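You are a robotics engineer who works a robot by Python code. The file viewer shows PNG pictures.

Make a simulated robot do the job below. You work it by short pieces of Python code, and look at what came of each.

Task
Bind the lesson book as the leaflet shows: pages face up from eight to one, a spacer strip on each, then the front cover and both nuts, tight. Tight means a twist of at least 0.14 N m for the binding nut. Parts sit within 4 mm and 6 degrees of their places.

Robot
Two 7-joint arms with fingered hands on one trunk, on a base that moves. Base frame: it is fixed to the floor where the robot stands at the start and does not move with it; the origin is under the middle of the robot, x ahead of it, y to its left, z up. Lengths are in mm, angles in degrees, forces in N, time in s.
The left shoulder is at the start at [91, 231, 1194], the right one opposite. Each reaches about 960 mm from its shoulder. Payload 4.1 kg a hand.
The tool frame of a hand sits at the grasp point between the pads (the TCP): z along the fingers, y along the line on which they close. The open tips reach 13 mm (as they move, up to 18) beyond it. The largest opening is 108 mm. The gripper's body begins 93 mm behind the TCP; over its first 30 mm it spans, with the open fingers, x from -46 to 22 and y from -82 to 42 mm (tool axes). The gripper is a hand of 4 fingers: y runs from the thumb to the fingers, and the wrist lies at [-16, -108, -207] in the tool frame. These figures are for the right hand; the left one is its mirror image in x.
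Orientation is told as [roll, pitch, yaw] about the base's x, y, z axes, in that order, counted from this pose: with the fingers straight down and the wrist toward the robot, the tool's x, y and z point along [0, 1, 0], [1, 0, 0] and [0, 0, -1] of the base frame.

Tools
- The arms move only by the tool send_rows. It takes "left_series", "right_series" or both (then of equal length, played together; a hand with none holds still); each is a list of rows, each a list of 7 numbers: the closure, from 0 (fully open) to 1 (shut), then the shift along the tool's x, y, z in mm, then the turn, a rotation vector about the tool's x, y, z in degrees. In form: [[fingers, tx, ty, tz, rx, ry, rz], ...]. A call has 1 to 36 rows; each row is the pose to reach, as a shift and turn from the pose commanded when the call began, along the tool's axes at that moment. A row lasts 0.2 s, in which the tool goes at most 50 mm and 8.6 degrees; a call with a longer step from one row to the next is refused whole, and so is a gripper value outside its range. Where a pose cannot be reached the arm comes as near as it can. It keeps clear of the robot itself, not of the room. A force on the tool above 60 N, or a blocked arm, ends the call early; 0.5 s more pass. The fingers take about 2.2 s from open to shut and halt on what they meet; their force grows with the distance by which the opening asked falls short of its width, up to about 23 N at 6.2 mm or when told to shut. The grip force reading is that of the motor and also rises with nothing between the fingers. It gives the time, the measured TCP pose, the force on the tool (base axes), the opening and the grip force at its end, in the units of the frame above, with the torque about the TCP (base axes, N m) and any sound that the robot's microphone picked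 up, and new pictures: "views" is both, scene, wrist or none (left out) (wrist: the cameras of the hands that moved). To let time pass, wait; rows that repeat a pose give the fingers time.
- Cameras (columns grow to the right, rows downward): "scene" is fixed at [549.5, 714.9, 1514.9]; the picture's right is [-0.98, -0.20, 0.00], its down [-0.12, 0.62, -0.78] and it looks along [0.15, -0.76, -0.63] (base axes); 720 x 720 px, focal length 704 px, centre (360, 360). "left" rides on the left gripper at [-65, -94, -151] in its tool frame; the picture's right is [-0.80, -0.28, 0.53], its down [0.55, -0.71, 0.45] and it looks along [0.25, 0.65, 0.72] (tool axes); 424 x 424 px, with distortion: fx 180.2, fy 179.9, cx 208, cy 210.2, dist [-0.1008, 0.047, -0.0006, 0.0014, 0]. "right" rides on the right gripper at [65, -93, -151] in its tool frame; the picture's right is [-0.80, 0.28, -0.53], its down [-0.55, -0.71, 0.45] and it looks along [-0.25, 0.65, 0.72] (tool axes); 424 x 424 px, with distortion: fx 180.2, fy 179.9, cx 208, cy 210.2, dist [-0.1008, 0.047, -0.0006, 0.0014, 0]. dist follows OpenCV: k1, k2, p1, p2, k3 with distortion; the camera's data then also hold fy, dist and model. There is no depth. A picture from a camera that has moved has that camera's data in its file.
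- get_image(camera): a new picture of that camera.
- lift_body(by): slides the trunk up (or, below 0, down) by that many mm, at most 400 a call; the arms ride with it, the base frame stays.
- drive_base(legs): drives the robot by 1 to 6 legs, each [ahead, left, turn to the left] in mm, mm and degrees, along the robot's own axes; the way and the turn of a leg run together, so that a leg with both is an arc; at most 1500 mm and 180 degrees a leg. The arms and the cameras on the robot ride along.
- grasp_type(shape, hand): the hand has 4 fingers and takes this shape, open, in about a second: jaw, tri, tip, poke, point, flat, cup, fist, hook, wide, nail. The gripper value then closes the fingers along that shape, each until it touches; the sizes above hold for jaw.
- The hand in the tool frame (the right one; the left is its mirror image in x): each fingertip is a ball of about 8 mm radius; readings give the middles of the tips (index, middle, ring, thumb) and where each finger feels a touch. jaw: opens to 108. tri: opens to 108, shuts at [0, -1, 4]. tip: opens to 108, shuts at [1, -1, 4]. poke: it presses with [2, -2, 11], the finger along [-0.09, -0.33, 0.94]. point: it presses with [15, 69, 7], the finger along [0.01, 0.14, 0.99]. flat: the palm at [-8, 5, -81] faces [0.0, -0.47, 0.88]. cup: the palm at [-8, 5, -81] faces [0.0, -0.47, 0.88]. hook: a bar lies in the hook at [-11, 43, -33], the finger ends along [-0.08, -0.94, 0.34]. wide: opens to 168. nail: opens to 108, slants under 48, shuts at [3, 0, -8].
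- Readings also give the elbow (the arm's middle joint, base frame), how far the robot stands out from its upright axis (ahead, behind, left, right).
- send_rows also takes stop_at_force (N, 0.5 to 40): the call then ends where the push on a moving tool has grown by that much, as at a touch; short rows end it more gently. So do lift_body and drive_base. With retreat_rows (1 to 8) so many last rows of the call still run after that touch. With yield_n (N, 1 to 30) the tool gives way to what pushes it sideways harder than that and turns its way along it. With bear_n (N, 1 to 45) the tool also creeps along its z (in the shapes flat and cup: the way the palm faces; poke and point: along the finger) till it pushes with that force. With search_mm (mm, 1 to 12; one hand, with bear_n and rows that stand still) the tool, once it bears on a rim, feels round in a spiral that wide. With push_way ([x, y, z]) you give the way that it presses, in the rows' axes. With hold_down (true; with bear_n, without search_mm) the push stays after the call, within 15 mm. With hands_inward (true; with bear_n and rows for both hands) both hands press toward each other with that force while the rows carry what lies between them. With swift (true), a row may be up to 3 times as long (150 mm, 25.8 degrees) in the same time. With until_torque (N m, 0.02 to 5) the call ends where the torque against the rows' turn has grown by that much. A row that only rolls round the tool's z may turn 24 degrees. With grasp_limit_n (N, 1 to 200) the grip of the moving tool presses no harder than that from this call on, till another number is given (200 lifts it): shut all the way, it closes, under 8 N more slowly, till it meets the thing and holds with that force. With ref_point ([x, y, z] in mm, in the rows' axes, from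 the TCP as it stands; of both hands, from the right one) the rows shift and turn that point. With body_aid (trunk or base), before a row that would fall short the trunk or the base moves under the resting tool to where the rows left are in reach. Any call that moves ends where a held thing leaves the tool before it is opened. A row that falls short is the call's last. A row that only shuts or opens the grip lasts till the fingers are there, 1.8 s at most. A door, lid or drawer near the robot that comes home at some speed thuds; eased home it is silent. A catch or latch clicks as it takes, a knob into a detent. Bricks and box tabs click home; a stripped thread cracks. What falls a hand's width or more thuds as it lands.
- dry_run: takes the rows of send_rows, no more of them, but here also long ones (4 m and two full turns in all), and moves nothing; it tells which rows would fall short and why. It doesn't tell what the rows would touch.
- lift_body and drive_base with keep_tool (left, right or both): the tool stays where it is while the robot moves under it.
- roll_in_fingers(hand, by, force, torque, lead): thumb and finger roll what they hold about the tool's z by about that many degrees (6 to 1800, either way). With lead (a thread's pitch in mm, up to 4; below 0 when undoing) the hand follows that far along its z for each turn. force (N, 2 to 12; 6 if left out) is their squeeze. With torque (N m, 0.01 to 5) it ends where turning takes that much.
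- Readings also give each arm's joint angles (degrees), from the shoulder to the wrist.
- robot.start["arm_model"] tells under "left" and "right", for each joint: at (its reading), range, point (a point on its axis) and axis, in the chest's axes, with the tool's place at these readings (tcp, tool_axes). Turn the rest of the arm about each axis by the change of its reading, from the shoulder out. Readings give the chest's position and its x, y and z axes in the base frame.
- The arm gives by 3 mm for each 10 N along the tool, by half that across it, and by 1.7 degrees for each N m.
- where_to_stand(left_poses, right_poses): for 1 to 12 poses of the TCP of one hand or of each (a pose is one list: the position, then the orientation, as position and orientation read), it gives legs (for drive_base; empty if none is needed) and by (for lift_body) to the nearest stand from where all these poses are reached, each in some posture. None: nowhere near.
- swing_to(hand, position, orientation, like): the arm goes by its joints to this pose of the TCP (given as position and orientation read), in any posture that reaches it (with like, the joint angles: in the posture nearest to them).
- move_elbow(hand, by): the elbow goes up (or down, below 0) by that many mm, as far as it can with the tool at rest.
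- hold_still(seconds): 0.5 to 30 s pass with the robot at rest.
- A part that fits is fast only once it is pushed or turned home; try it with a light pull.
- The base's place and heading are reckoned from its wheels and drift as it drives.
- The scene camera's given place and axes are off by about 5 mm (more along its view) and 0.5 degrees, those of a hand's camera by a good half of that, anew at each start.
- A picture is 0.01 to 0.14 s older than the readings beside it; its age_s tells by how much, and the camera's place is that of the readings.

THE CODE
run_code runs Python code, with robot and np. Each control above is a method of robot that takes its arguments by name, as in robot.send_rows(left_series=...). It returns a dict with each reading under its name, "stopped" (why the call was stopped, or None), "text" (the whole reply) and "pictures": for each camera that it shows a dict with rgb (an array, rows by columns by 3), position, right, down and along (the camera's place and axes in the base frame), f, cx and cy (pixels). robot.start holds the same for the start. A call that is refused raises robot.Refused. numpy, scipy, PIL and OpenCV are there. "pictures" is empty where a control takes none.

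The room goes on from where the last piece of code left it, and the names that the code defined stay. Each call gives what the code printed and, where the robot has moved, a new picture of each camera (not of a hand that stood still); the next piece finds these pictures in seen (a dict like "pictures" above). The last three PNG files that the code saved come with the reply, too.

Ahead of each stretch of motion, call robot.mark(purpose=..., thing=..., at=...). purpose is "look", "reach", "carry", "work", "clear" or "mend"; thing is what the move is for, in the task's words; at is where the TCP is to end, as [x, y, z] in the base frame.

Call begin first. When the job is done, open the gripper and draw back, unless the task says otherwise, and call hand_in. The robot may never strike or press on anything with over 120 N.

Request:
begin()

```text
The code runs in /workdir/runs/start0.
time_s: 0.0
left_position: [676.9, -132.1, 1102.5]
left_orientation: [0.1, 0.1, 0.0]
left_contact_force: [0.5, -0.2, 0.2]
left_ft_torque: [0.0, 0.04, 0.04]
left_opening: 107.7
left_gripper_force: 0.1
left_shape: jaw
left_fingertips: [[-9.2, 60.8, 4.0], [10.3, 62.2, 3.5], [28.4, 62.5, 0.3], [6.9, -61.2, 2.1]]
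left_joint angles: [103.2, 21.7, -68.9, 67.2, -113.0, 84.7, -113.0]
left_elbow: [460.9, 202.8, 1287.2]
right_position: [385.8, -408.6, 1061.1]
right_orientation: [0.1, 0.1, 0.1]
right_contact_force: [0.6, 0.3, -0.4]
right_ft_torque: [-0.02, 0.0, 0.02]
right_opening: 107.7
right_gripper_force: 0.0
right_shape: jaw
right_fingertips: [[8.8, 60.8, 4.0], [-10.1, 61.7, 3.8], [-28.0, 62.2, -0.4], [-7.1, -61.2, 2.2]]
right_joint angles: [-20.8, 83.8, 46.9, 130.5, -95.5, 82.0, -148.7]
right_elbow: [36.0, -621.5, 1153.2]
trunk travel left (down, up): [-675.0, 265.0]
robot x, y, heading: [1.0, -0.3, 0.1]
stands out: [758.0, 289.0, 302.0, 694.0]
chest position: [3.3, -2.3, 1167.1]
chest axes: [[1.0, 0.0, -0.0033], [0.0, 1.0, 0.0024], [0.0033, -0.0024, 1.0]]
at 0 s; pictures: scene, right, left
```

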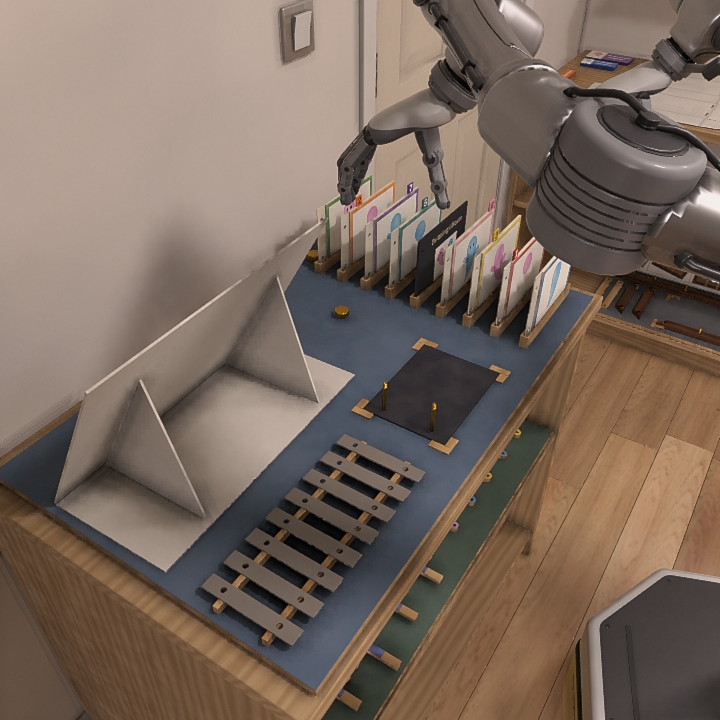

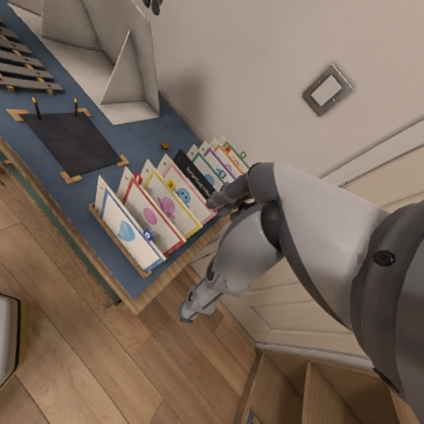

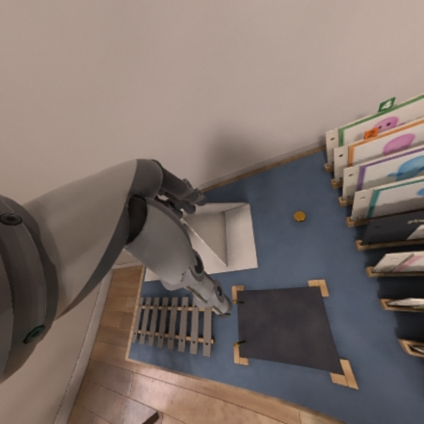

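```python
import numpy as np, cv2, os
from PIL import Image
print(robot.start.keys())
P=robot.start['pictures']
for k,v in P.items():
    print(k,{a:b for a,b in v.items() if a!='rgb'})
print(robot.start['arm_model'])
def up(img,box,s,name):
    x0,y0,x1,y1=box
    im=cv2.resize(img[y0:y1,x0:x1],None,fx=s,fy=s,interpolation=cv2.INTER_CUBIC)
    Image.fromarray(im).save(name)
up(P['scene']['rgb'],(290,160,620,470),3.5,'a.png')
up(P['right']['rgb'],(0,0,280,300),4,'b.png')
up(P['left']['rgb'],(110,80,424,424),3.5,'c.png')
```

```text
dict_keys(['stopped', 'text', 'time_s', 'left_position', 'left_orientation', 'left_contact_force', 'left_ft_torque', 'left_opening', 'left_gripper_force', 'left_shape', 'left_fingertips', 'left_joint angles', 'left_elbow', 'right_position', 'right_orientation', 'right_contact_force', 'right_ft_torque', 'right_opening', 'right_gripper_force', 'right_shape', 'right_fingertips', 'right_joint angles', 'right_elbow', 'trunk travel left (down, up)', 'robot x, y, heading', 'stands out', 'chest position', 'chest axes', 'pictures', 'arm_model'])
scene {'position': array([ 549.5,  714.9, 1514.9]), 'right': array([-0.9806, -0.1961,  0.    ]), 'down': array([-0.1232,  0.616 , -0.778 ]), 'along': array([ 0.1525, -0.7629, -0.6282]), 'f': 704.1, 'cx': 360.0, 'cy': 360.0, 'age_s': 0.107}
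right {'position': array([ 293. , -344.7, 1212.2]), 'right': array([ 0.2849, -0.7984,  0.5305]), 'down': array([-0.7062, -0.549 , -0.447 ]), 'along': array([ 0.6481, -0.2472, -0.7203]), 'f': 180.2, 'cx': 208.0, 'cy': 210.2, 'fy': 179.9, 'dist': array([-0.1008,  0.047 , -0.0006,  0.0014,  0.    ]), 'model': 'radial', 'age_s': 0.041}
left {'position': array([ 582.7, -196.1, 1254.6]), 'right': array([-0.2837, -0.7972, -0.5329]), 'down': array([-0.706 ,  0.5497, -0.4466]), 'along': array([ 0.6489,  0.2495, -0.7188]), 'f': 180.2, 'cx': 208.0, 'cy': 210.2, 'fy': 179.9, 'dist': array([-0.1008,  0.047 , -0.0006,  0.0014,  0.    ]), 'model': 'radial', 'age_s': 0.028}
{'left': {'at': [103.2, 21.72, -68.91, 67.23, -112.97, 84.73, -113.02], 'range': [[-66.0, 170.0], [-23.0, 147.0], [-147.0, 147.0], [2.0, 144.0], [-164.0, 164.0], [-115.0, 115.0], [-172.0, 172.0]], 'point': [[66.1, 168.4, 0.1], [87.2, 234.2, 25.6], [198.6, 235.2, 53.6], [458.2, 206.1, 121.5], [525.1, 121.8, 145.2], [559.4, -109.4, 146.3], [592.8, -109.6, 102.6]], 'axis': [[0.001, -0.956, -0.2933], [-0.2315, -0.2855, 0.93], [-0.9697, -0.0088, -0.2441], [0.244, -0.0784, -0.9666], [-0.3654, 0.9158, -0.1666], [0.7318, 0.3932, 0.5566], [-0.6064, 0.0029, 0.7952]], 'slides': [False, False, False, False, False, False, False], 'tcp': [668.8, -126.4, -59.9], 'tool_axes': [[-0.0001, 1.0, -0.0037], [1.0, 0.0001, 0.0057], [0.0057, -0.0038, -1.0]]}, 'right': {'at': [-20.8, 83.77, 46.94, 130.48, -95.51, 82.01, -148.67], 'range': [[-66.0, 170.0], [-23.0, 147.0], [-147.0, 147.0], [2.0, 144.0], [-164.0, 164.0], [-115.0, 115.0], [-172.0, 172.0]], 'point': [[66.1, -162.9, 0.9], [58.4, -236.1, 2.4], [42.2, -349.4, -7.0], [32.0, -619.0, -14.6], [126.5, -591.4, 35.1], [269.4, -419.9, 104.2], [302.8, -420.0, 60.5]], 'axis': [[-0.001, -0.9546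, 0.2978], [-0.9359, 0.1057, 0.3359], [-0.1409, -0.9866, -0.082], [-0.4635, -0.0074, 0.886], [0.7569, 0.5166, 0.4003], [-0.414, 0.853, -0.3178], [0.6059, -0.0023, -0.7955]], 'slides': [False, False, False, False, False, False, False], 'tcp': [378.7, -404.3, -102.2], 'tool_axes': [[-0.0005, 1.0, -0.0033], [1.0, 0.0005, 0.0051], [0.0051, -0.0033, -1.0]]}}
at 0 s; pictures: a.png, b.png, c.png
```

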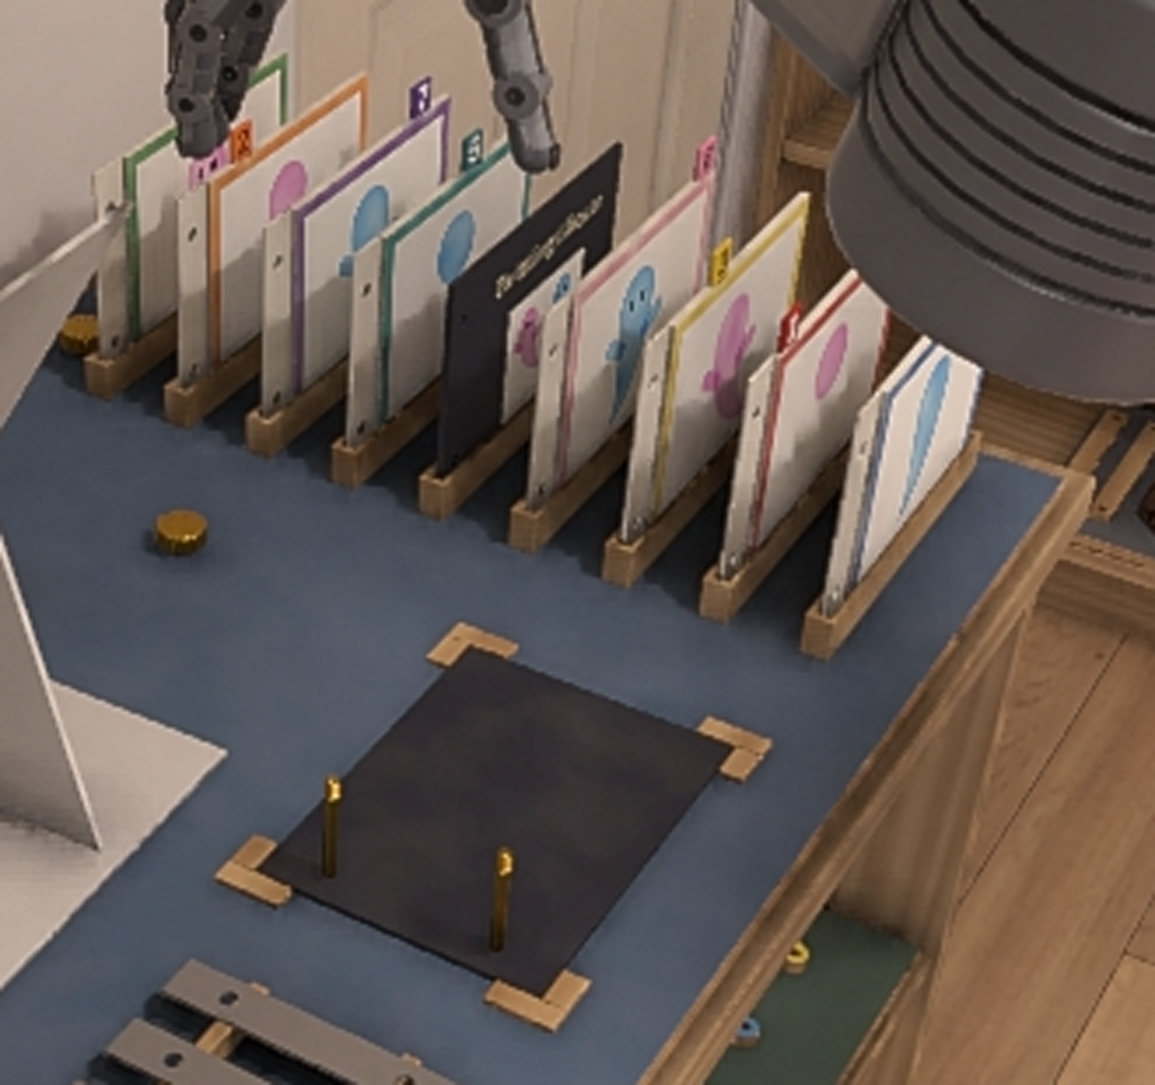

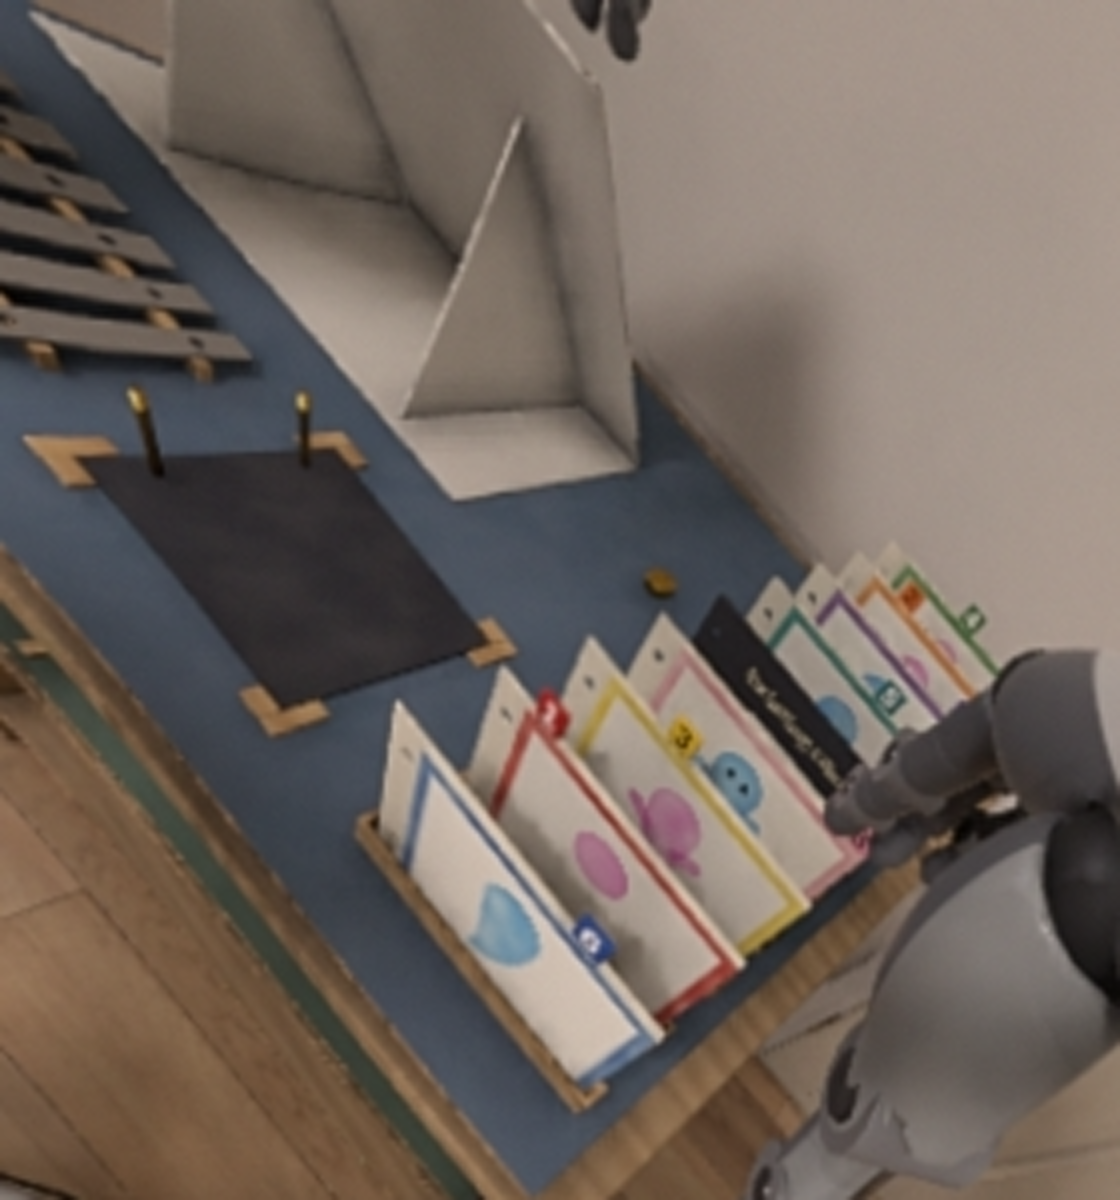

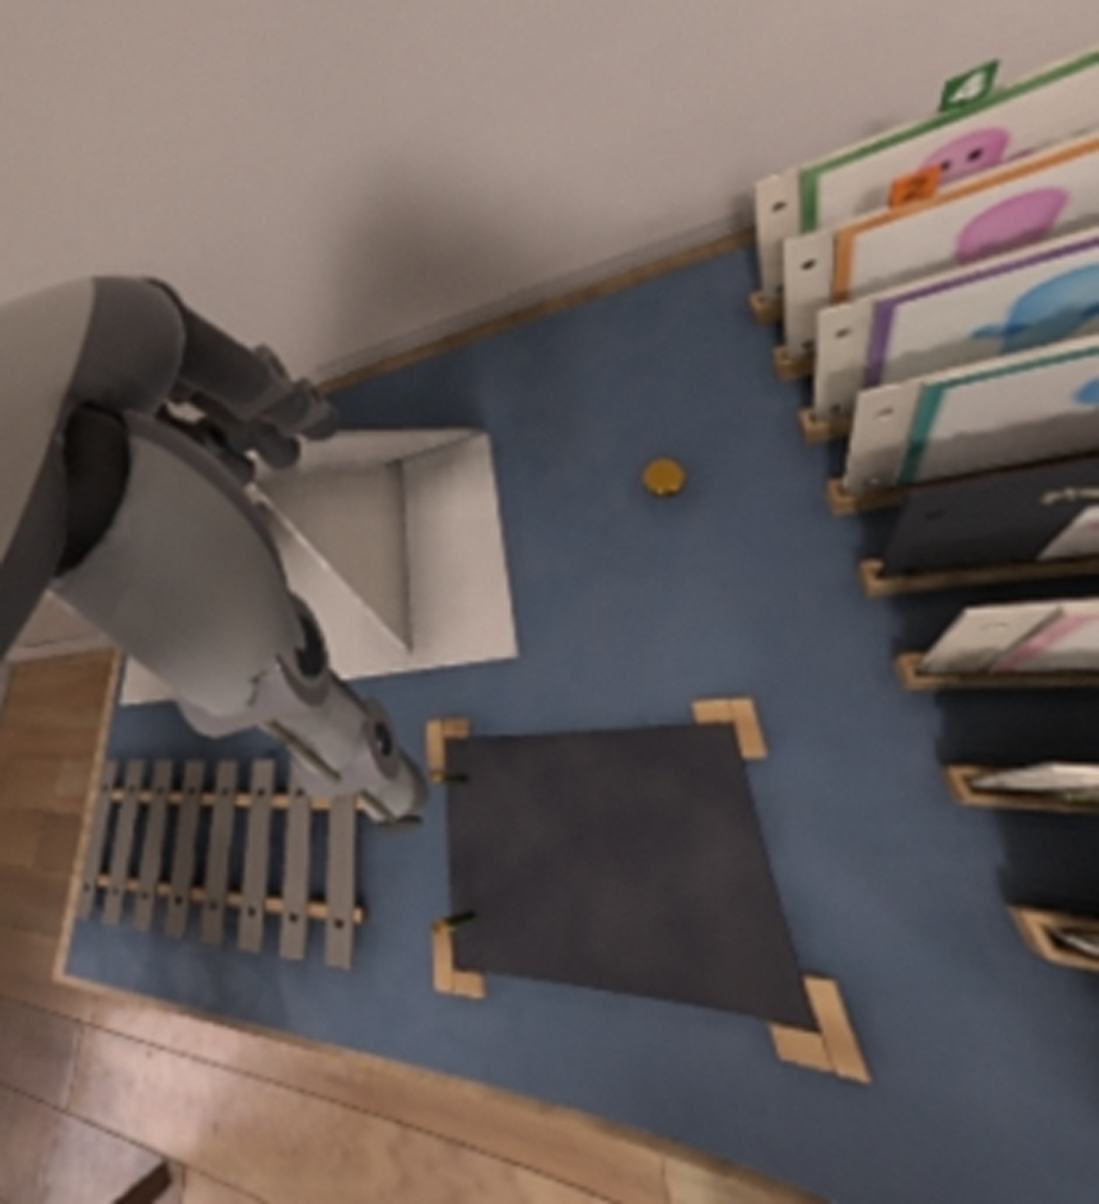

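```python
from scipy.spatial.transform import Rotation as Rot
from scipy.optimize import least_squares
def Kof(c):
    return np.array([[c['f'],0,c['cx']],[0,c.get('fy',c['f']),c['cy']],[0,0,1.]])
def Rof(c):
    return np.array([c['right'],c['down'],c['along']],float)
def proj(c,X):
    X=np.atleast_2d(np.asarray(X,float)); Y=(X-c['position'])@Rof(c).T
    d=np.array(c.get('dist',np.zeros(5)),float)
    p,_=cv2.projectPoints(Y.reshape(-1,1,3),np.zeros(3),np.zeros(3),Kof(c),d)
    return p.reshape(-1,2)
def ray(c,uv):
    d=np.array(c.get('dist',np.zeros(5)),float)
    p=cv2.undistortPointsIter(np.array(uv,float).reshape(-1,1,2),Kof(c),d,None,None,(3,100,1e-9)).reshape(-1,2)
    v=np.c_[p,np.ones(len(p))]@Rof(c)
    v/=np.linalg.norm(v,axis=1)[:,None]
    return v[0] if np.ndim(uv)==1 else v
def onz(c,uv,z):
    v=ray(c,uv); t=(z-c['position'][2])/v[...,2]
    return c['position']+v*np.asarray(t)[...,None]
def tri(obs):
    A=np.zeros((3,3));b=np.zeros(3)
    for c,uv in obs:
        v=ray(c,uv);M=np.eye(3)-np.outer(v,v);A+=M;b+=M@c['position']
    X=np.linalg.solve(A,b)
    return X,[np.round(proj(c,X)[0]-np.array(uv),1) for c,uv in obs]
def crop(img,box,s,name=None,grid=10):
    x0,y0,x1,y1=box
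    im=cv2.resize(img[y0:y1,x0:x1],None,fx=s,fy=s,interpolation=cv2.INTER_CUBIC).copy()
    if grid:
        for x in range((x0//grid+1)*grid,x1,grid):
            X=int((x-x0+.5)*s); cv2.line(im,(X,0),(X,8),(255,255,0),1)
            if x%(2*grid)==0: cv2.putText(im,str(x),(X-12,20),0,.4,(255,255,0),1)
        for y in range((y0//grid+1)*grid,y1,grid):
            Y=int((y-y0+.5)*s); cv2.line(im,(0,Y),(8,Y),(255,255,0),1)
            if y%(2*grid)==0: cv2.putText(im,str(y),(10,Y+4),0,.4,(255,255,0),1)
    if name: Image.fromarray(im).save(name)
    return im
S,L,Rr=P['scene'],P['left'],P['right']
np.set_printoptions(precision=1,suppress=True,linewidth=150)
def sa(x,y): return (290+(x+.5)/3.5-.5,160+(y+.5)/3.5-.5)
def rb(x,y): return ((x+.5)/4-.5,(y+.5)/4-.5)
def lc(x,y): return (110+(x+.5)/3.5-.5,80+(y+.5)/3.5-.5)
pts={'nut1':[(S,sa(181,526)),(Rr,rb(659,579)),(L,lc(663,475))],
'postN base':[(S,sa(497,947)),(Rr,rb(157,474)),(L,lc(473,916))],
'postN top':[(S,sa(505,853)),(Rr,rb(136,392)),(L,lc(436,927))],
'postF base':[(S,sa(329,876)),(Rr,rb(306,464)),(L,lc(466,778))],
'postF top':[(S,sa(334,780)),(Rr,rb(303,394)),(L,lc(434,775))],
'bc NL':[(S,sa(541,995)),(Rr,rb(78,457)),(L,lc(454,968))],
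'bc FL':[(S,sa(261,870)),(Rr,rb(335,447)),(L,lc(446,739))],
'bc FR':[(S,sa(474,646)),(Rr,rb(488,643)),(L,lc(733,723))],
'bc NR':[(S,sa(733,742)),(Rr,rb(284,708)),(L,lc(817,1030))],
'stand NR':[(S,sa(228,751)),(Rr,rb(456,500)),(L,lc(518,657))],
'stand FR':[(Rr,rb(637,468)),(L,lc(488,432))],
'p6 TL':[(S,sa(862,412)),(Rr,rb(399,700))],
'p1 TL':[(S,sa(752,378)),(Rr,rb(502,665))],
'p3 TL':[(S,sa(648,340)),(Rr,rb(590,636))],
'p8 TL':[(S,sa(548,312)),(Rr,rb(663,613)),(L,lc(965,607))],
'cov TL':[(S,sa(454,282)),(Rr,rb(720,596)),(L,lc(908,487))],
'p5 TL':[(S,sa(357,252)),(Rr,rb(778,576)),(L,lc(860,392))],
'p7 TL':[(S,sa(265,225)),(Rr,rb(822,562)),(L,lc(818,310))],
'p2 TL':[(S,sa(180,198)),(Rr,rb(860,552)),(L,lc(784,240))],
'p4 TL':[(S,sa(94,175)),(Rr,rb(893,541)),(L,lc(756,183))],
'p3 TR':[(S,sa(808,194)),(Rr,rb(808,910))],
}
for k,o in pts.items():
    print(k,*tri(o))
crop(S['rgb'],(180,410,450,670),4,'a.png')
crop(S['rgb'],(0,180,380,600),2.5,'b.png')
```

```text
nut1 [ 781.3 -257.3  820.1] [array([-2.6, -0.4]), array([ 1.2, -0.7]), array([1.6, 3.1])]
postN base [594.8  -6.2 808.3] [array([-3.4,  0.1]), array([ 0.9, -0.3]), array([1.3, 3.4])]
postN top [594.8  -5.6 860.1] [array([-3.5,  0.3]), array([ 0.4, -0.9]), array([1.8, 3.4])]
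postF base [669.5 -35.8 808.4] [array([-3.6, -0.7]), array([ 0.7, -0.2]), array([1.1, 3. ])]
postF top [668.3 -36.1 861.1] [array([-3.4, -0.4]), array([ 0.8, -0.3]), array([1.3, 3.1])]
bc NL [574.5  16.9 808. ] [array([-3.5,  0.1]), array([ 0.1, -0.6]), array([1.5, 3.1])]
bc FL [698.3 -33.4 809.1] [array([-3.6, -0.8]), array([ 0.5, -0.3]), array([1.3, 2.8])]
bc FR [ 629.8 -202.5  809.3] [array([-3.4, -0.1]), array([ 0.9, -0.3]), array([2.1, 3.8])]
bc NR [ 506.7 -153.9  809.2] [array([-3.1,  0.6]), array([ 0.4, -0.4]), array([3.8, 5.4])]
stand NR [ 726.7 -107.2  808.5] [array([-2.9, -0.5]), array([ 0.2, -0.6]), array([1.5, 2.1])]
stand FR [ 921.1 -167.7  796.3] [array([1. , 0.2]), array([-0.5,  1.1])]
p6 TL [ 467.  -239.6  936.6] [array([-1. , -0.8]), array([-1.1,  0.7])]
p1 TL [ 514.3 -258.1  936.4] [array([-0.3, -0.4]), array([-0.4,  0.3])]
p3 TL [ 561.4 -277.9  938.1] [array([0.1, 0.1]), array([ 0., -0.])]
p8 TL [ 615.3 -296.9  935.2] [array([-4. ,  0.4]), array([ 1. , -0.8]), array([6.1, 5.6])]
cov TL [ 661.7 -315.7  935.4] [array([-3.8,  0.5]), array([ 1.7, -1.2]), array([4.9, 5.6])]
p5 TL [ 710.3 -334.6  937.3] [array([-3.1, -0.2]), array([ 0.6, -1. ]), array([3.9, 3.3])]
p7 TL [ 758.7 -353.   937.3] [array([-2.9, -0.3]), array([ 0.6, -1.1]), array([3.5, 2.9])]
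p2 TL [ 805.7 -372.2  937.4] [array([-2.8, -0.3]), array([ 0.8, -1.4]), array([3.5, 3. ])]
p4 TL [ 853.6 -390.7  936.7] [array([-2.2, -0.6]), array([ 0.7, -1.1]), array([2.4, 2.7])]
p3 TR [ 493.5 -439.6  937.1] [array([-0.2, -0.3]), array([-0.3,  0.2])]
at 0 s; pictures: a.png, b.png
```

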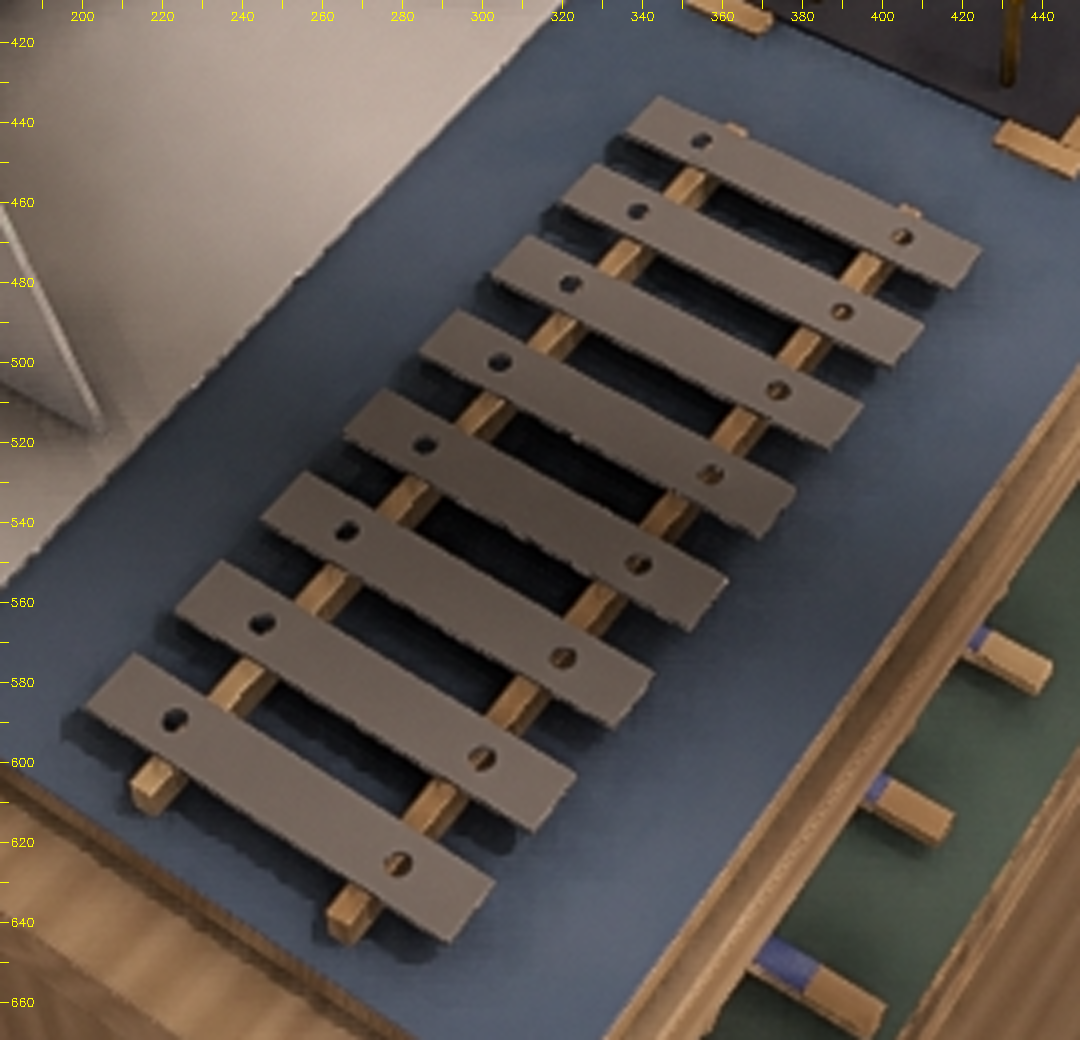

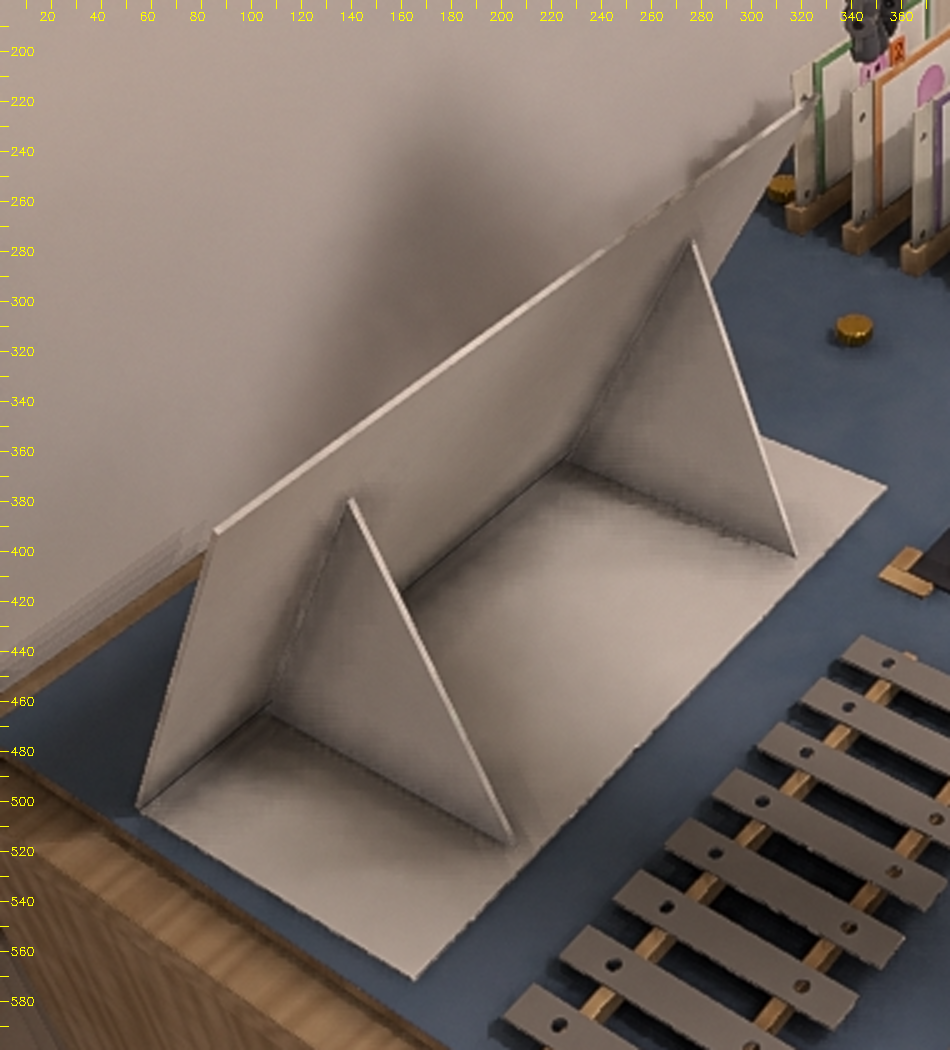

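```python
def adj(c,p):
    c2=dict(c); R=Rot.from_rotvec(np.radians(p[3:6])).as_matrix()
    c2['position']=c['position']+p[:3]
    for k in('right','down','along'): c2[k]=R@c[k]
    return c2
def orth(c):
    U,_,Vt=np.linalg.svd(Rof(c));R=U@Vt;c=dict(c);c['right'],c['down'],c['along']=R;return c
cams=[S,Rr,L]; idx={id(c):i for i,c in enumerate(cams)}
names=list(pts); X0=np.array([tri(pts[k])[0] for k in names])
def res(p):
    cs=[adj(orth(c),p[6*i:6*i+6]) for i,c in enumerate(cams)]
    X=p[18:].reshape(-1,3); r=[]
    for k,x in zip(names,X):
        for c,uv in pts[k]: r+=list((proj(cs[idx[id(c)]],x)[0]-uv)/0.5)
    r+=list(p[0:3]/5)+list(p[3:6]/.5)+list(p[6:9]/2.5)+list(p[9:12]/.3)+list(p[12:15]/2.5)+list(p[15:18]/.3)
    return np.array(r)
sol=least_squares(res,np.r_[np.zeros(18),X0.ravel()],loss='soft_l1')
np.set_printoptions(precision=2)
print(sol.x[:18].reshape(3,6), np.sqrt(np.mean(sol.fun**2)))
S1,R1,L1=[adj(orth(c),sol.x[6*i:6*i+6]) for i,c in enumerate(cams)]
XX=dict(zip(names,sol.x[18:].reshape(-1,3)))
d=XX['p4 TL']-XX['p6 TL']; th=np.arctan2(d[1],d[0]); print('heading',np.degrees(th), np.degrees(np.arctan2(*(XX['bc FL']-XX['bc FR'])[[1,0]]))-90)
O=(XX['postN base']+XX['postF base']+XX['postN top']+XX['postF top'])/4; O[2]=0
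RT=Rot.from_euler('z',th).as_matrix()
toT=lambda X:(np.asarray(X)-O)@RT
toB=lambda T:np.asarray(T,float)@RT.T+O
np.set_printoptions(precision=1)
print('O',O)
for k in names: print(k,XX[k],toT(XX[k]))
zt=XX['stand NR'][2]-2
for k,uv,z in [('tab NL',(316,694),zt),('tab NR',(602,295),zt),('tab FL',(0,465),zt),('tab back',(80,403),zt),('nut2',(312,253),zt+11),('stand NL',(166,571),zt+2),('stand FL',(55,502),zt+2),
  ('tri1',(318,402),zt+2),('tri2',(205,517),zt+2),('base front',(665,570),300),('base c',(590,620),300)]:
    print(k,toT(onz(S1,uv,z)))
print('stand top R',toT(tri([(S1,(326,218)),(R1,rb(597,80))])[0]))
print('tri1 top',toT(tri([(S1,(277,277)),(R1,rb(521,118))])[0]))
print('spacer hole F0',toT(tri([(S1,(354.7,444.5)),(R1,rb(197,343))])[0]), toT(tri([(S1,(405,468.5)),(L1,lc(339,924))])[0]))
print('robot',toT([0,0,0]),'Ltcp',toT(robot.start['left_position']),'Rtcp',toT(robot.start['right_position']))
```

```text
[[ 0.57  2.17  1.21  0.21 -0.25  0.45]
 [ 2.48 -0.25  2.54 -0.19  0.05 -0.1 ]
 [-2.93 -0.25 -3.72  0.13 -0.09 -0.08]] 0.5391411510808064
heading -21.90626881668514 -21.79506649921548
O [636.6 -19.2   0. ]
nut1 [ 789.6 -258.4  813.1] [ 231.2 -164.8  813.1]
postN base [599.4  -4.5 804.7] [-40.   -0.2 804.7]
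postN top [599.2  -4.3 856.8] [-40.3  -0.1 856.8]
postF base [674.6 -33.9 803.6] [ 40.7   0.5 803.6]
postF top [673.3 -34.3 857. ] [ 39.6  -0.3 857. ]
bc NL [578.9  18.4 804.2] [-67.6  13.3 804.2]
bc FL [703.6 -31.5 804. ] [ 66.7  13.6 804. ]
bc FR [ 635.3 -202.1  804.3] [  67.  -170.1  804.3]
bc NR [ 511.  -153.   806.1] [ -66.6 -170.9  806.1]
stand NR [ 733.2 -105.8  802.9] [121.9 -44.3 802.9]
stand FR [ 913.5 -170.6  803.1] [313.4 -37.1 803.1]
p6 TL [ 476.  -238.6  931.2] [ -67.2 -263.4  931.2]
p1 TL [ 524.2 -257.5  931. ] [ -15.4 -263.   931. ]
p3 TL [ 572.2 -277.9  932.8] [  36.7 -264.   932.8]
p8 TL [ 620.9 -296.8  931.4] [  88.9 -263.4  931.4]
cov TL [ 668.1 -316.5  931.1] [ 140.1 -264.   931.1]
p5 TL [ 717.1 -335.6  931.8] [ 192.7 -263.5  931.8]
p7 TL [ 766.6 -354.8  931.2] [ 245.7 -262.8  931.2]
p2 TL [ 814.8 -374.7  931. ] [ 297.9 -263.3  931. ]
p4 TL [ 864.2 -394.7  929.1] [ 351.3 -263.4  929.1]
p3 TR [ 504.9 -445.6  928.2] [  36.8 -444.7  928.2]
tab NL [-125.2  393.1  800.9]
tab NR [-126.8 -476.6  800.9]
tab FL [421.1 379.2 800.9]
tab back [431.1 236.2 800.9]
nut2 [ 390.7 -293.4  811.9]
stand NL [107.3 374.6 802.9]
stand FL [302.7 380.  802.9]
tri1 [132.1  39.4 802.9]
tri2 [124.1 291.  802.9]
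base front [-398.4 -372.8  300. ]
base c [-311.  -184.3  300. ]
stand top R [ 162.9  -38.7 1066.6]
tri1 top [ 189.1   41.6 1006. ]
spacer hole F0 [ 29.7  92.1 815.3] [-51.1  92.4 816.2]
robot [-597.8 -219.7    0. ] Ltcp [  79.5  -89.7 1102.5] Rtcp [ -87.4 -454.8 1061.1]
at 0 s; pictures: none, as the robot has not moved
```

```python
AM=robot.start['arm_model']
R0=np.array([[0,1,0],[1,0,0],[0,0,-1.]]).T  # columns: tool x,y,z
def ori2R(o): return Rot.from_euler('xyz',o,degrees=True).as_matrix()@R0
def R2ori(R): return Rot.from_matrix(R@R0.T).as_euler('xyz',degrees=True)
def rodr(a,t):
    K=np.array([[0,-a[2],a[1]],[a[2],0,-a[0]],[-a[1],a[0],0]]); return np.eye(3)+np.sin(t)*K+(1-np.cos(t))*K@K
MOD={h:dict(at=np.array(m['at']),rng=np.array(m['range']),pt=np.array(m['point']),ax=np.array(m['axis'])/np.linalg.norm(m['axis'],axis=1)[:,None],tcp=np.array(m['tcp']),R=Rot.from_matrix(np.array(m['tool_axes']).T).as_matrix()) for h,m in AM.items()}
def fk(h,q):
    m=MOD[h];R=np.eye(3);t=np.zeros(3);P=[];A=[]
    for i in range(7):
        P.append(R@m['pt'][i]+t);A.append(R@m['ax'][i])
        Ri=rodr(m['ax'][i],np.radians(q[i]-m['at'][i]))
        t=t+R@(m['pt'][i]-Ri@m['pt'][i]);R=R@Ri
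    return R@m['tcp']+t,R@m['R'],np.array(P),np.array(A)
def ik(h,p,R,q0,w=0.0):
    m=MOD[h];mid=m['rng'].mean(1);half=(m['rng'][:,1]-m['rng'][:,0])/2
    def f(q):
        pp,RR,_,_=fk(h,q)
        return np.r_[pp-p,Rot.from_matrix(RR@R.T).as_rotvec()*300,1.0*((q-mid)/half)**4,w*(q-q0)]
    s=least_squares(f,np.clip(q0,m['rng'][:,0]+1,m['rng'][:,1]-1),bounds=(m['rng'][:,0],m['rng'][:,1]),max_nfev=60,x_scale=30)
    return s.x,np.linalg.norm(s.fun[:6]),np.min(np.minimum(s.x-m['rng'][:,0],m['rng'][:,1]-s.x))
def rx(a): return Rot.from_euler('x',a,degrees=True).as_matrix()
def ry(a): return Rot.from_euler('y',a,degrees=True).as_matrix()
def rz(a): return Rot.from_euler('z',a,degrees=True).as_matrix()
# table frame tool orientations
def Rpick(a): return rx(a)@R0          # fingers lean toward +v by a
def Rplace(a,tilt): return rx(-tilt)@ry(90)@Rpick(a)
print(Rpick(15).round(2),Rplace(15,10).round(2),sep='\n')
def chestT(bu,bv,hd,lift): return np.array([bu,bv,1167+lift]),rz(hd)
def test(bu,bv,hd,lift,verbose=False,a=15):
    c,Rc=chestT(bu,bv,hd,lift); out=[]
    q=MOD['right']['at'].copy()
    seq=[('pk0',[-67,-415,915],Rpick(a)),('pk4',[140,-415,915],Rpick(a)),('pk8',[351,-415,915],Rpick(a)),('up4',[140,-415,1070],Rpick(a)),
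         ('mid',[80,-250,1020],ry(45)@Rpick(a)),('pl',[50,-135,860],Rplace(a,10)),('out',[90,-145,860],Rplace(a,10))]
    for n,p,R in seq:
        q,e,mg=ik('right',Rc.T@(np.array(p)-c),Rc.T@R,q)
        Pp=fk('right',q)[2]@Rc.T+c
        out.append((n,round(e),round(mg)))
        if verbose: print(n,round(e,1),q.round(),'elbow',Pp[3].round(),'wrist',Pp[5].round())
    return out
for bu,bv,hd,lift in [(-598,-220,22,0),(-470,-220,22,0),(-470,-220,22,100),(-470,-120,0,0),(-470,-120,0,100),(-470,-220,0,100),(-470,-120,22,100),(-480,-300,35,100),(-480,-200,35,0),(-470,-220,10,50)]:
    print((bu,bv,hd,lift),test(bu,bv,hd,lift))
test(-470,-220,22,50,True)
```

```text
[[ 0.   1.   0. ]
 [ 1.   0.   0.3]
 [ 0.3  0.  -1. ]]
[[ 0.3  0.  -1. ]
 [ 0.9 -0.2  0.2]
 [-0.2 -1.  -0. ]]
(-598, -220, 22, 0) [('pk0', 0, 11), ('pk4', 0, 44), ('pk8', 2, 0), ('up4', 0, 38), ('mid', 0, 34), ('pl', 17, 0), ('out', 45, 0)]
(-470, -220, 22, 0) [('pk0', 38, 0), ('pk4', 0, 19), ('pk8', 31, 0), ('up4', 0, 26), ('mid', 0, 33), ('pl', 0, 25), ('out', 0, 19)]
(-470, -220, 22, 100) [('pk0', 11, 0), ('pk4', 0, 28), ('pk8', 0, 24), ('up4', 0, 24), ('mid', 0, 43), ('pl', 0, 25), ('out', 0, 18)]
(-470, -120, 0, 0) [('pk0', 0, 7), ('pk4', 0, 33), ('pk8', 0, 4), ('up4', 0, 34), ('mid', 0, 36), ('pl', 0, 12), ('out', 0, 1)]
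(-470, -120, 0, 100) [('pk0', 0, 12), ('pk4', 0, 30), ('pk8', 5, 0), ('up4', 0, 40), ('mid', 0, 41), ('pl', 0, 0), ('out', 27, 0)]
(-470, -220, 0, 100) [('pk0', 0, 4), ('pk4', 0, 32), ('pk8', 0, 14), ('up4', 0, 35), ('mid', 0, 43), ('pl', 24, 0), ('out', 49, 0)]
(-470, -120, 22, 100) [('pk0', 0, 9), ('pk4', 0, 36), ('pk8', 0, 7), ('up4', 0, 27), ('mid', 0, 42), ('pl', 0, 25), ('out', 0, 19)]
(-480, -300, 35, 100) [('pk0', 41, 0), ('pk4', 0, 22), ('pk8', 0, 35), ('up4', 0, 18), ('mid', 0, 3), ('pl', 227, 0), ('out', 233, 0)]
(-480, -200, 35, 0) [('pk0', 28, 0), ('pk4', 0, 24), ('pk8', 0, 24), ('up4', 0, 26), ('mid', 0, 23), ('pl', 118, 0), ('out', 129, 0)]
(-470, -220, 10, 50) [('pk0', 16, 0), ('pk4', 0, 31), ('pk8', 0, 22), ('up4', 0, 29), ('mid', 0, 42), ('pl', 0, 17), ('out', 1, 0)]
pk0 29.9 [ -37.   53.   27.  144. -128.   68. -132.] elbow [-364. -758. 1045.] wrist [-149. -509. 1102.]
pk4 0.0 [  -1.   84.   -9.  119. -125.   53. -114.] elbow [-150. -756. 1172.] wrist [  32. -484. 1111.]
pk8 0.0 [  36.   72.  -35.   75. -108.   48. -145.] elbow [ -34. -665. 1144.] wrist [ 243. -484. 1111.]
up4 0.0 [  12.  114.  -17.  119.  -97.   42. -114.] elbow [-164. -731. 1370.] wrist [  32. -484. 1266.]
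mid 0.0 [  76.   78.  -80.  102.  -71.   72. -113.] elbow [  10. -620. 1284.] wrist [ 142. -319. 1235.]
pl 0.0 [  67.   40.  -97.   55.  -42.   90. -124.] elbow [  66. -424. 1125.] wrist [ 246. -184.  979.]
out 0.0 [  68.   36. -101.   43.  -39.   96. -131.] elbow [  66. -400. 1123.] wrist [ 286. -194.  979.]
at 0 s; pictures: none, as the robot has not moved
```

```python
import time
def Rdown(yaw): return rz(yaw)@R0
def seqtest(h,seq,bu,bv,hd,lift,q,verbose=False):
    c,Rc=chestT(bu,bv,hd,lift); out=[]
    for n,p,R in seq:
        q,e,mg=ik(h,Rc.T@(np.array(p)-c),Rc.T@R,q)
        Pp=fk(h,q)[2]@Rc.T+c
        out.append(round(mg) if e<2 else -round(e))
        if verbose: print(n,round(e,1),q.round(),'elbow',Pp[3].round(),'wrist',Pp[5].round())
    return out
a=15
seqR=[('pk0',[-67,-415,915],Rpick(a)),('pk4',[140,-415,915],Rpick(a)),('pk8',[351,-415,915],Rpick(a)),('up4',[140,-415,1070],Rpick(a)),
         ('mid',[80,-250,1020],ry(45)@Rpick(a)),('pl',[50,-135,860],Rplace(a,10)),('out',[90,-145,860],Rplace(a,10))]
seqL=[('post',[0,0,860],Rdown(-90)),('s0',[-10,92,815],Rdown(-90)),('s7',[-10,372,815],Rdown(-90))]
t=time.time()
for bu,bv,hd,lift in [(-480,-120,15,0),(-480,-120,15,50),(-480,-50,15,50),(-480,-50,22,50),(-480,-120,22,50),(-500,-120,22,0),(-500,-50,30,0),(-480,-120,10,0)]:
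    print((bu,bv,hd,lift),seqtest('right',seqR,bu,bv,hd,lift,MOD['right']['at'].copy()),seqtest('left',seqL,bu,bv,hd,lift,MOD['left']['at'].copy()))
print(time.time()-t)
print('cabinet',toT(onz(S1,(600,330),0)),toT(onz(S1,(715,372),0)))
crop(S['rgb'],(540,540,720,720),4,'a.png')
```

```text
(-480, -120, 15, 0) [5, 35, 9, 30, 37, 20, 14] [9, 5, -33]
(-480, -120, 15, 50) [7, 37, 7, 34, 38, 21, 14] [9, 5, -18]
(-480, -50, 15, 50) [13, 21, -15, 19, 5, -195, -210] [12, 9, -3]
(-480, -50, 22, 50) [3, 17, -14, 16, 14, -159, -173] [13, 9, 0]
(-480, -120, 22, 50) [6, 36, 8, 26, 41, 24, 18] [10, 6, -8]
(-500, -120, 22, 0) [6, 36, 6, 25, 36, 21, 15] [10, 6, -12]
(-500, -50, 30, 0) [0, 9, -18, 13, 29, 18, 17] [15, 10, 1]
(-480, -120, 10, 0) [6, 37, 7, 33, 36, 18, 10] [8, 4, -44]
4.603208780288696
cabinet [   60. -1515.     0.] [ -337.7 -1495.7     0. ]
at 0 s; pictures: a.png
```

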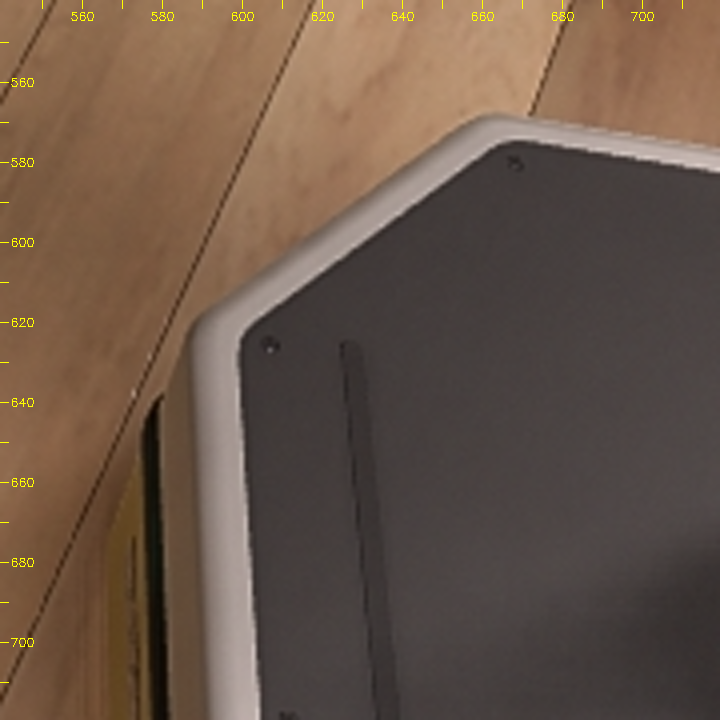

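```python
def ikf(h,p,R,q0,it=60,k=0.15):
    # fast damped IK with null-space limit avoidance
    m=MOD[h];lo,hi=m['rng'].T;mid=(lo+hi)/2;half=(hi-lo)/2;q=np.array(q0,float)
    for i in range(it):
        pp,RR,Pt,A=fk(h,q)
        e=np.r_[p-pp,Rot.from_matrix(R@RR.T).as_rotvec()*300]
        J=np.vstack([np.cross(A,pp-Pt).T,A.T*300])*np.pi/180
        Ji=J.T@np.linalg.inv(J@J.T+0.05*np.eye(6))
        g=-((q-mid)/half)**7/half*1500*k
        dq=Ji@e+(np.eye(7)-np.linalg.pinv(J)@J)@np.clip(g,-4,4)*(i<it-6)
        dq*=min(1,12/np.abs(dq).max()) if np.abs(dq).max()>0 else 1
        q=np.clip(q+dq,lo,hi)
    pp,RR,Pt,A=fk(h,q)
    e=np.linalg.norm(np.r_[p-pp,Rot.from_matrix(R@RR.T).as_rotvec()*300])
    return q,e,np.min(np.minimum(q-lo,hi-q))
def seqtest(h,seq,bu,bv,hd,lift,q,verbose=False):
    c,Rc=chestT(bu,bv,hd,lift); out=[]
    for n,p,R in seq:
        q,e,mg=ikf(h,Rc.T@(np.array(p)-c),Rc.T@R,q,it=40,k=.4)
        Pp=fk(h,q)[2]@Rc.T+c
        out.append(round(mg) if e<2 else -round(e))
        if verbose: print(n,round(e,1),q.round(),'elbow',Pp[3].round(),'wrist',Pp[5].round())
    return out
seqL2=[('post',[0,0,860],Rdown(90)),('s0',[-10,92,815],Rdown(90)),('s7',[-10,372,815],Rdown(90))]
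for bu,bv,hd,lift in [(-480,-120,22,50),(-480,-120,22,100),(-480,-120,22,150),(-480,-90,25,100),(-470,-150,22,120),(-480,-150,30,120)]:
    print((bu,bv,hd,lift),seqtest('right',seqR,bu,bv,hd,lift,MOD['right']['at'].copy()),seqtest('left',seqL,bu,bv,hd,lift,MOD['left']['at'].copy()),seqtest('left',seqL2,bu,bv,hd,lift,MOD['left']['at'].copy()))
seqtest('left',seqL,-480,-120,22,100,MOD['left']['at'].copy(),True)
seqtest('left',seqL2,-480,-120,22,100,MOD['left']['at'].copy(),True)
seqtest('right',seqR,-480,-120,22,100,MOD['right']['at'].copy(),True)
```

```text
(-480, -120, 22, 50) [6, 27, 6, 31, 9, -315, -342] [-351, -423, -696] [18, 28, 34]
(-480, -120, 22, 100) [10, 27, 3, 33, 3, -365, -390] [-380, -456, -737] [18, 28, 35]
(-480, -120, 22, 150) [15, 29, -2, 26, 33, 14, 11] [-415, -497, -730] [19, 28, 36]
(-480, -90, 25, 100) [8, 19, -12, 23, 8, -337, -364] [-377, -449, -731] [18, 27, 35]
(-470, -150, 22, 120) [7, 32, 10, 30, 30, 15, 14] [-402, -484, -737] [19, 29, 36]
(-480, -150, 30, 120) [8, 28, 8, 26, 35, 17, 16] [-447, -530, -718] [19, 29, 38]
post 380.2 [  56.   21.  -63.   72.  -87.   66. -172.] elbow [-210.  311. 1085.] wrist [  46.  100. 1074.]
s0 456.4 [  49.   25.  -56.   66.  -88.   71. -172.] elbow [-250.  336. 1056.] wrist [  48.  194. 1027.]
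s7 736.5 [  62.   23.  -47.    2.  -81.   88. -172.] elbow [-187.  319. 1132.] wrist [  85.  472. 1021.]
post 0.0 [  88.    3. -101.   73. -103.   97.  -22.] elbow [-108.  164. 1233.] wrist [ -16. -108. 1067.]
s0 0.0 [  86.   11. -110.   79. -104.   87.  -22.] elbow [-118.  223. 1234.] wrist [ -26.  -16. 1022.]
s7 0.0 [  81.   42. -112.   81. -116.   73.  -43.] elbow [-214.  401. 1260.] wrist [ -26.  264. 1022.]
pk0 0.0 [ -50.   45.   33.  134. -123.   54. -152.] elbow [-468. -643. 1109.] wrist [-175. -484. 1111.]
pk4 0.0 [ -19.   69.   11.  106. -117.   49. -145.] elbow [-244. -667. 1141.] wrist [  32. -484. 1111.]
pk8 0.0 [  23.   66.  -18.   62. -102.   46. -169.] elbow [ -75. -575. 1140.] wrist [ 243. -484. 1111.]
up4 0.0 [ -32.   88.   31.  110.  -99.   51. -139.] elbow [-231. -686. 1278.] wrist [  32. -484. 1266.]
mid 0.0 [ -63.  141.   27.   97.  -35.   45. -150.] elbow [ -51. -494. 1445.] wrist [ 142. -319. 1235.]
pl 365.2 [ -66.  147.   21.   77.    8.   71. -167.] elbow [ -30. -460. 1439.] wrist [ 254. -374. 1276.]
out 390.3 [ -66.  147.   19.   71.   10.   76. -170.] elbow [ -31. -461. 1439.] wrist [ 274. -403. 1301.]
at 0 s; pictures: none, as the robot has not moved
```

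```python
qLb=np.array([20,30,-20,90,80,-80,0.])
for st in [(-480,-120,22,60),(-480,-120,22,120),(-470,-150,22,120),(-480,-140,25,100)]:
    print(st,seqtest('left',seqL,*st,qLb.copy(),True))
# leaflet look pose for left hand: camera above & beyond the board
def camT(h,p,R):
    s=1 if h=='right' else -1
    return dict(position=np.array(p)+R@np.array([65*s,-93.5,-151]),right=R@np.array([-.8,.28*s,-.53*s]),down=R@np.array([-.55*s,-.71,.45]),along=R@np.array([-.25*s,.65,.72]),f=180.2,fy=179.9,cx=208,cy=210.2,dist=L['dist'])
board=np.array([[163,-39,1067],[313,-39,803],[313,380,803],[163,380,1067]],float)
for h,p,R in [('left',[230,170,1150],ry(25)@Rdown(-90)),('left',[200,170,1150],ry(0)@Rdown(90)),('left',[200,100,1150],Rdown(120)),('left',[200,150,1150],Rdown(140))]:
    c=orth(camT(h,p,R)); print(c['position'],proj(c,board).round().tolist())
    print(seqtest(h,[('look',p,R)],-480,-130,22,100,qLb.copy(),True),seqtest(h,[('look',p,R)],-480,-130,22,100,MOD['left']['at'].copy(),True))
```

```text
post 0.0 [ 46.  21. -50. 106.  75. -81. -36.] elbow [-252.  309.  992.] wrist [  16.  108. 1067.]
s0 0.0 [ 43.  31. -51. 103.  81. -76. -48.] elbow [-294.  366. 1003.] wrist [   6.  200. 1022.]
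s7 0.0 [ 48.  47. -46.  76. 102. -84. -84.] elbow [-331.  446. 1081.] wrist [   6.  480. 1022.]
(-480, -120, 22, 60) [34, 39, 31]
post 0.0 [ 41.  18. -52. 100.  70. -78. -43.] elbow [-271.  292. 1024.] wrist [  16.  108. 1067.]
s0 0.0 [ 39.  27. -52.  97.  77. -74. -54.] elbow [-305.  345. 1034.] wrist [   6.  200. 1022.]
s7 0.0 [ 45.  42. -46.  68.  99. -83. -90.] elbow [-321.  424. 1111.] wrist [   6.  480. 1022.]
(-480, -120, 22, 120) [37, 41, 32]
post 0.0 [ 40.  22. -50. 102.  72. -79. -44.] elbow [-277.  282. 1024.] wrist [  16.  108. 1067.]
s0 0.0 [ 38.  31. -50.  98.  79. -75. -56.] elbow [-311.  332. 1038.] wrist [   6.  200. 1022.]
s7 0.0 [ 46.  43. -45.  65. 100. -84. -95.] elbow [-314.  399. 1117.] wrist [   6.  480. 1022.]
(-470, -150, 22, 120) [36, 40, 31]
post 0.0 [ 44.  18. -52.  99.  74. -80. -44.] elbow [-276.  283. 1019.] wrist [  16.  108. 1067.]
s0 0.0 [ 43.  27. -52.  96.  80. -76. -55.] elbow [-310.  334. 1030.] wrist [   6.  200. 1022.]
s7 0.0 [ 50.  40. -48.  63. 100. -85. -93.] elbow [-318.  402. 1108.] wrist [   6.  480. 1022.]
(-480, -140, 25, 100) [35, 39, 30]
[ 234.9  263.5 1314.3] [[217.0, 174.0], [181.0, 252.0], [227.0, 461.0], [546.0, 747.0]]
look 93.8 [  89.   14.  -30.   31.   92. -115.  -59.] elbow [-117.  224. 1297.] wrist [ 221.  273. 1342.]
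look 516.6 [ 102.   -4.  -68.    2.  -69.  111. -172.] elbow [-106.   75. 1321.] wrist [ 218.   24. 1370.]
[-94] [-517]
[ 265.    76.5 1301. ] [[383.0, 768.0], [444.0, 405.0], [279.0, 204.0], [188.0, 185.0]]
look 55.4 [  87.   11.  -56.   60.   44. -115.  118.] elbow [-112.  203. 1263.] wrist [ 183.   61. 1359.]
look 0.0 [ 106.   16.  -91.   38. -101.  102.  -75.] elbow [-120.  193. 1380.] wrist [ 184.   62. 1357.]
[-55] [13]
[ 303.    51.5 1301. ] [[203.0, 378.0], [351.0, 377.0], [322.0, 186.0], [235.0, 133.0]]
look 18.2 [ 106.   -5.  -90.   24.   90. -115.  141.] elbow [-109.   65. 1332.] wrist [ 228.   -1. 1359.]
look 32.6 [ 105.   -6.  -28.    2. -164.  112.  -65.] elbow [-113.   65. 1361.] wrist [ 217.   -1. 1353.]
[-18] [-33]
[ 313.4  139.7 1301. ] [[161.0, 384.0], [311.0, 418.0], [361.0, 216.0], [273.0, 137.0]]
look 57.3 [ 104.   -4.  -83.   14.   87. -115.  151.] elbow [-107.   71. 1325.] wrist [ 234.   67. 1368.]
look 77.3 [ 103.   -1.  -20.    2. -164.  111.  -51.] elbow [-109.  104. 1361.] wrist [ 224.   62. 1359.]
[-57] [-77]
at 0 s; pictures: none, as the robot has not moved
```

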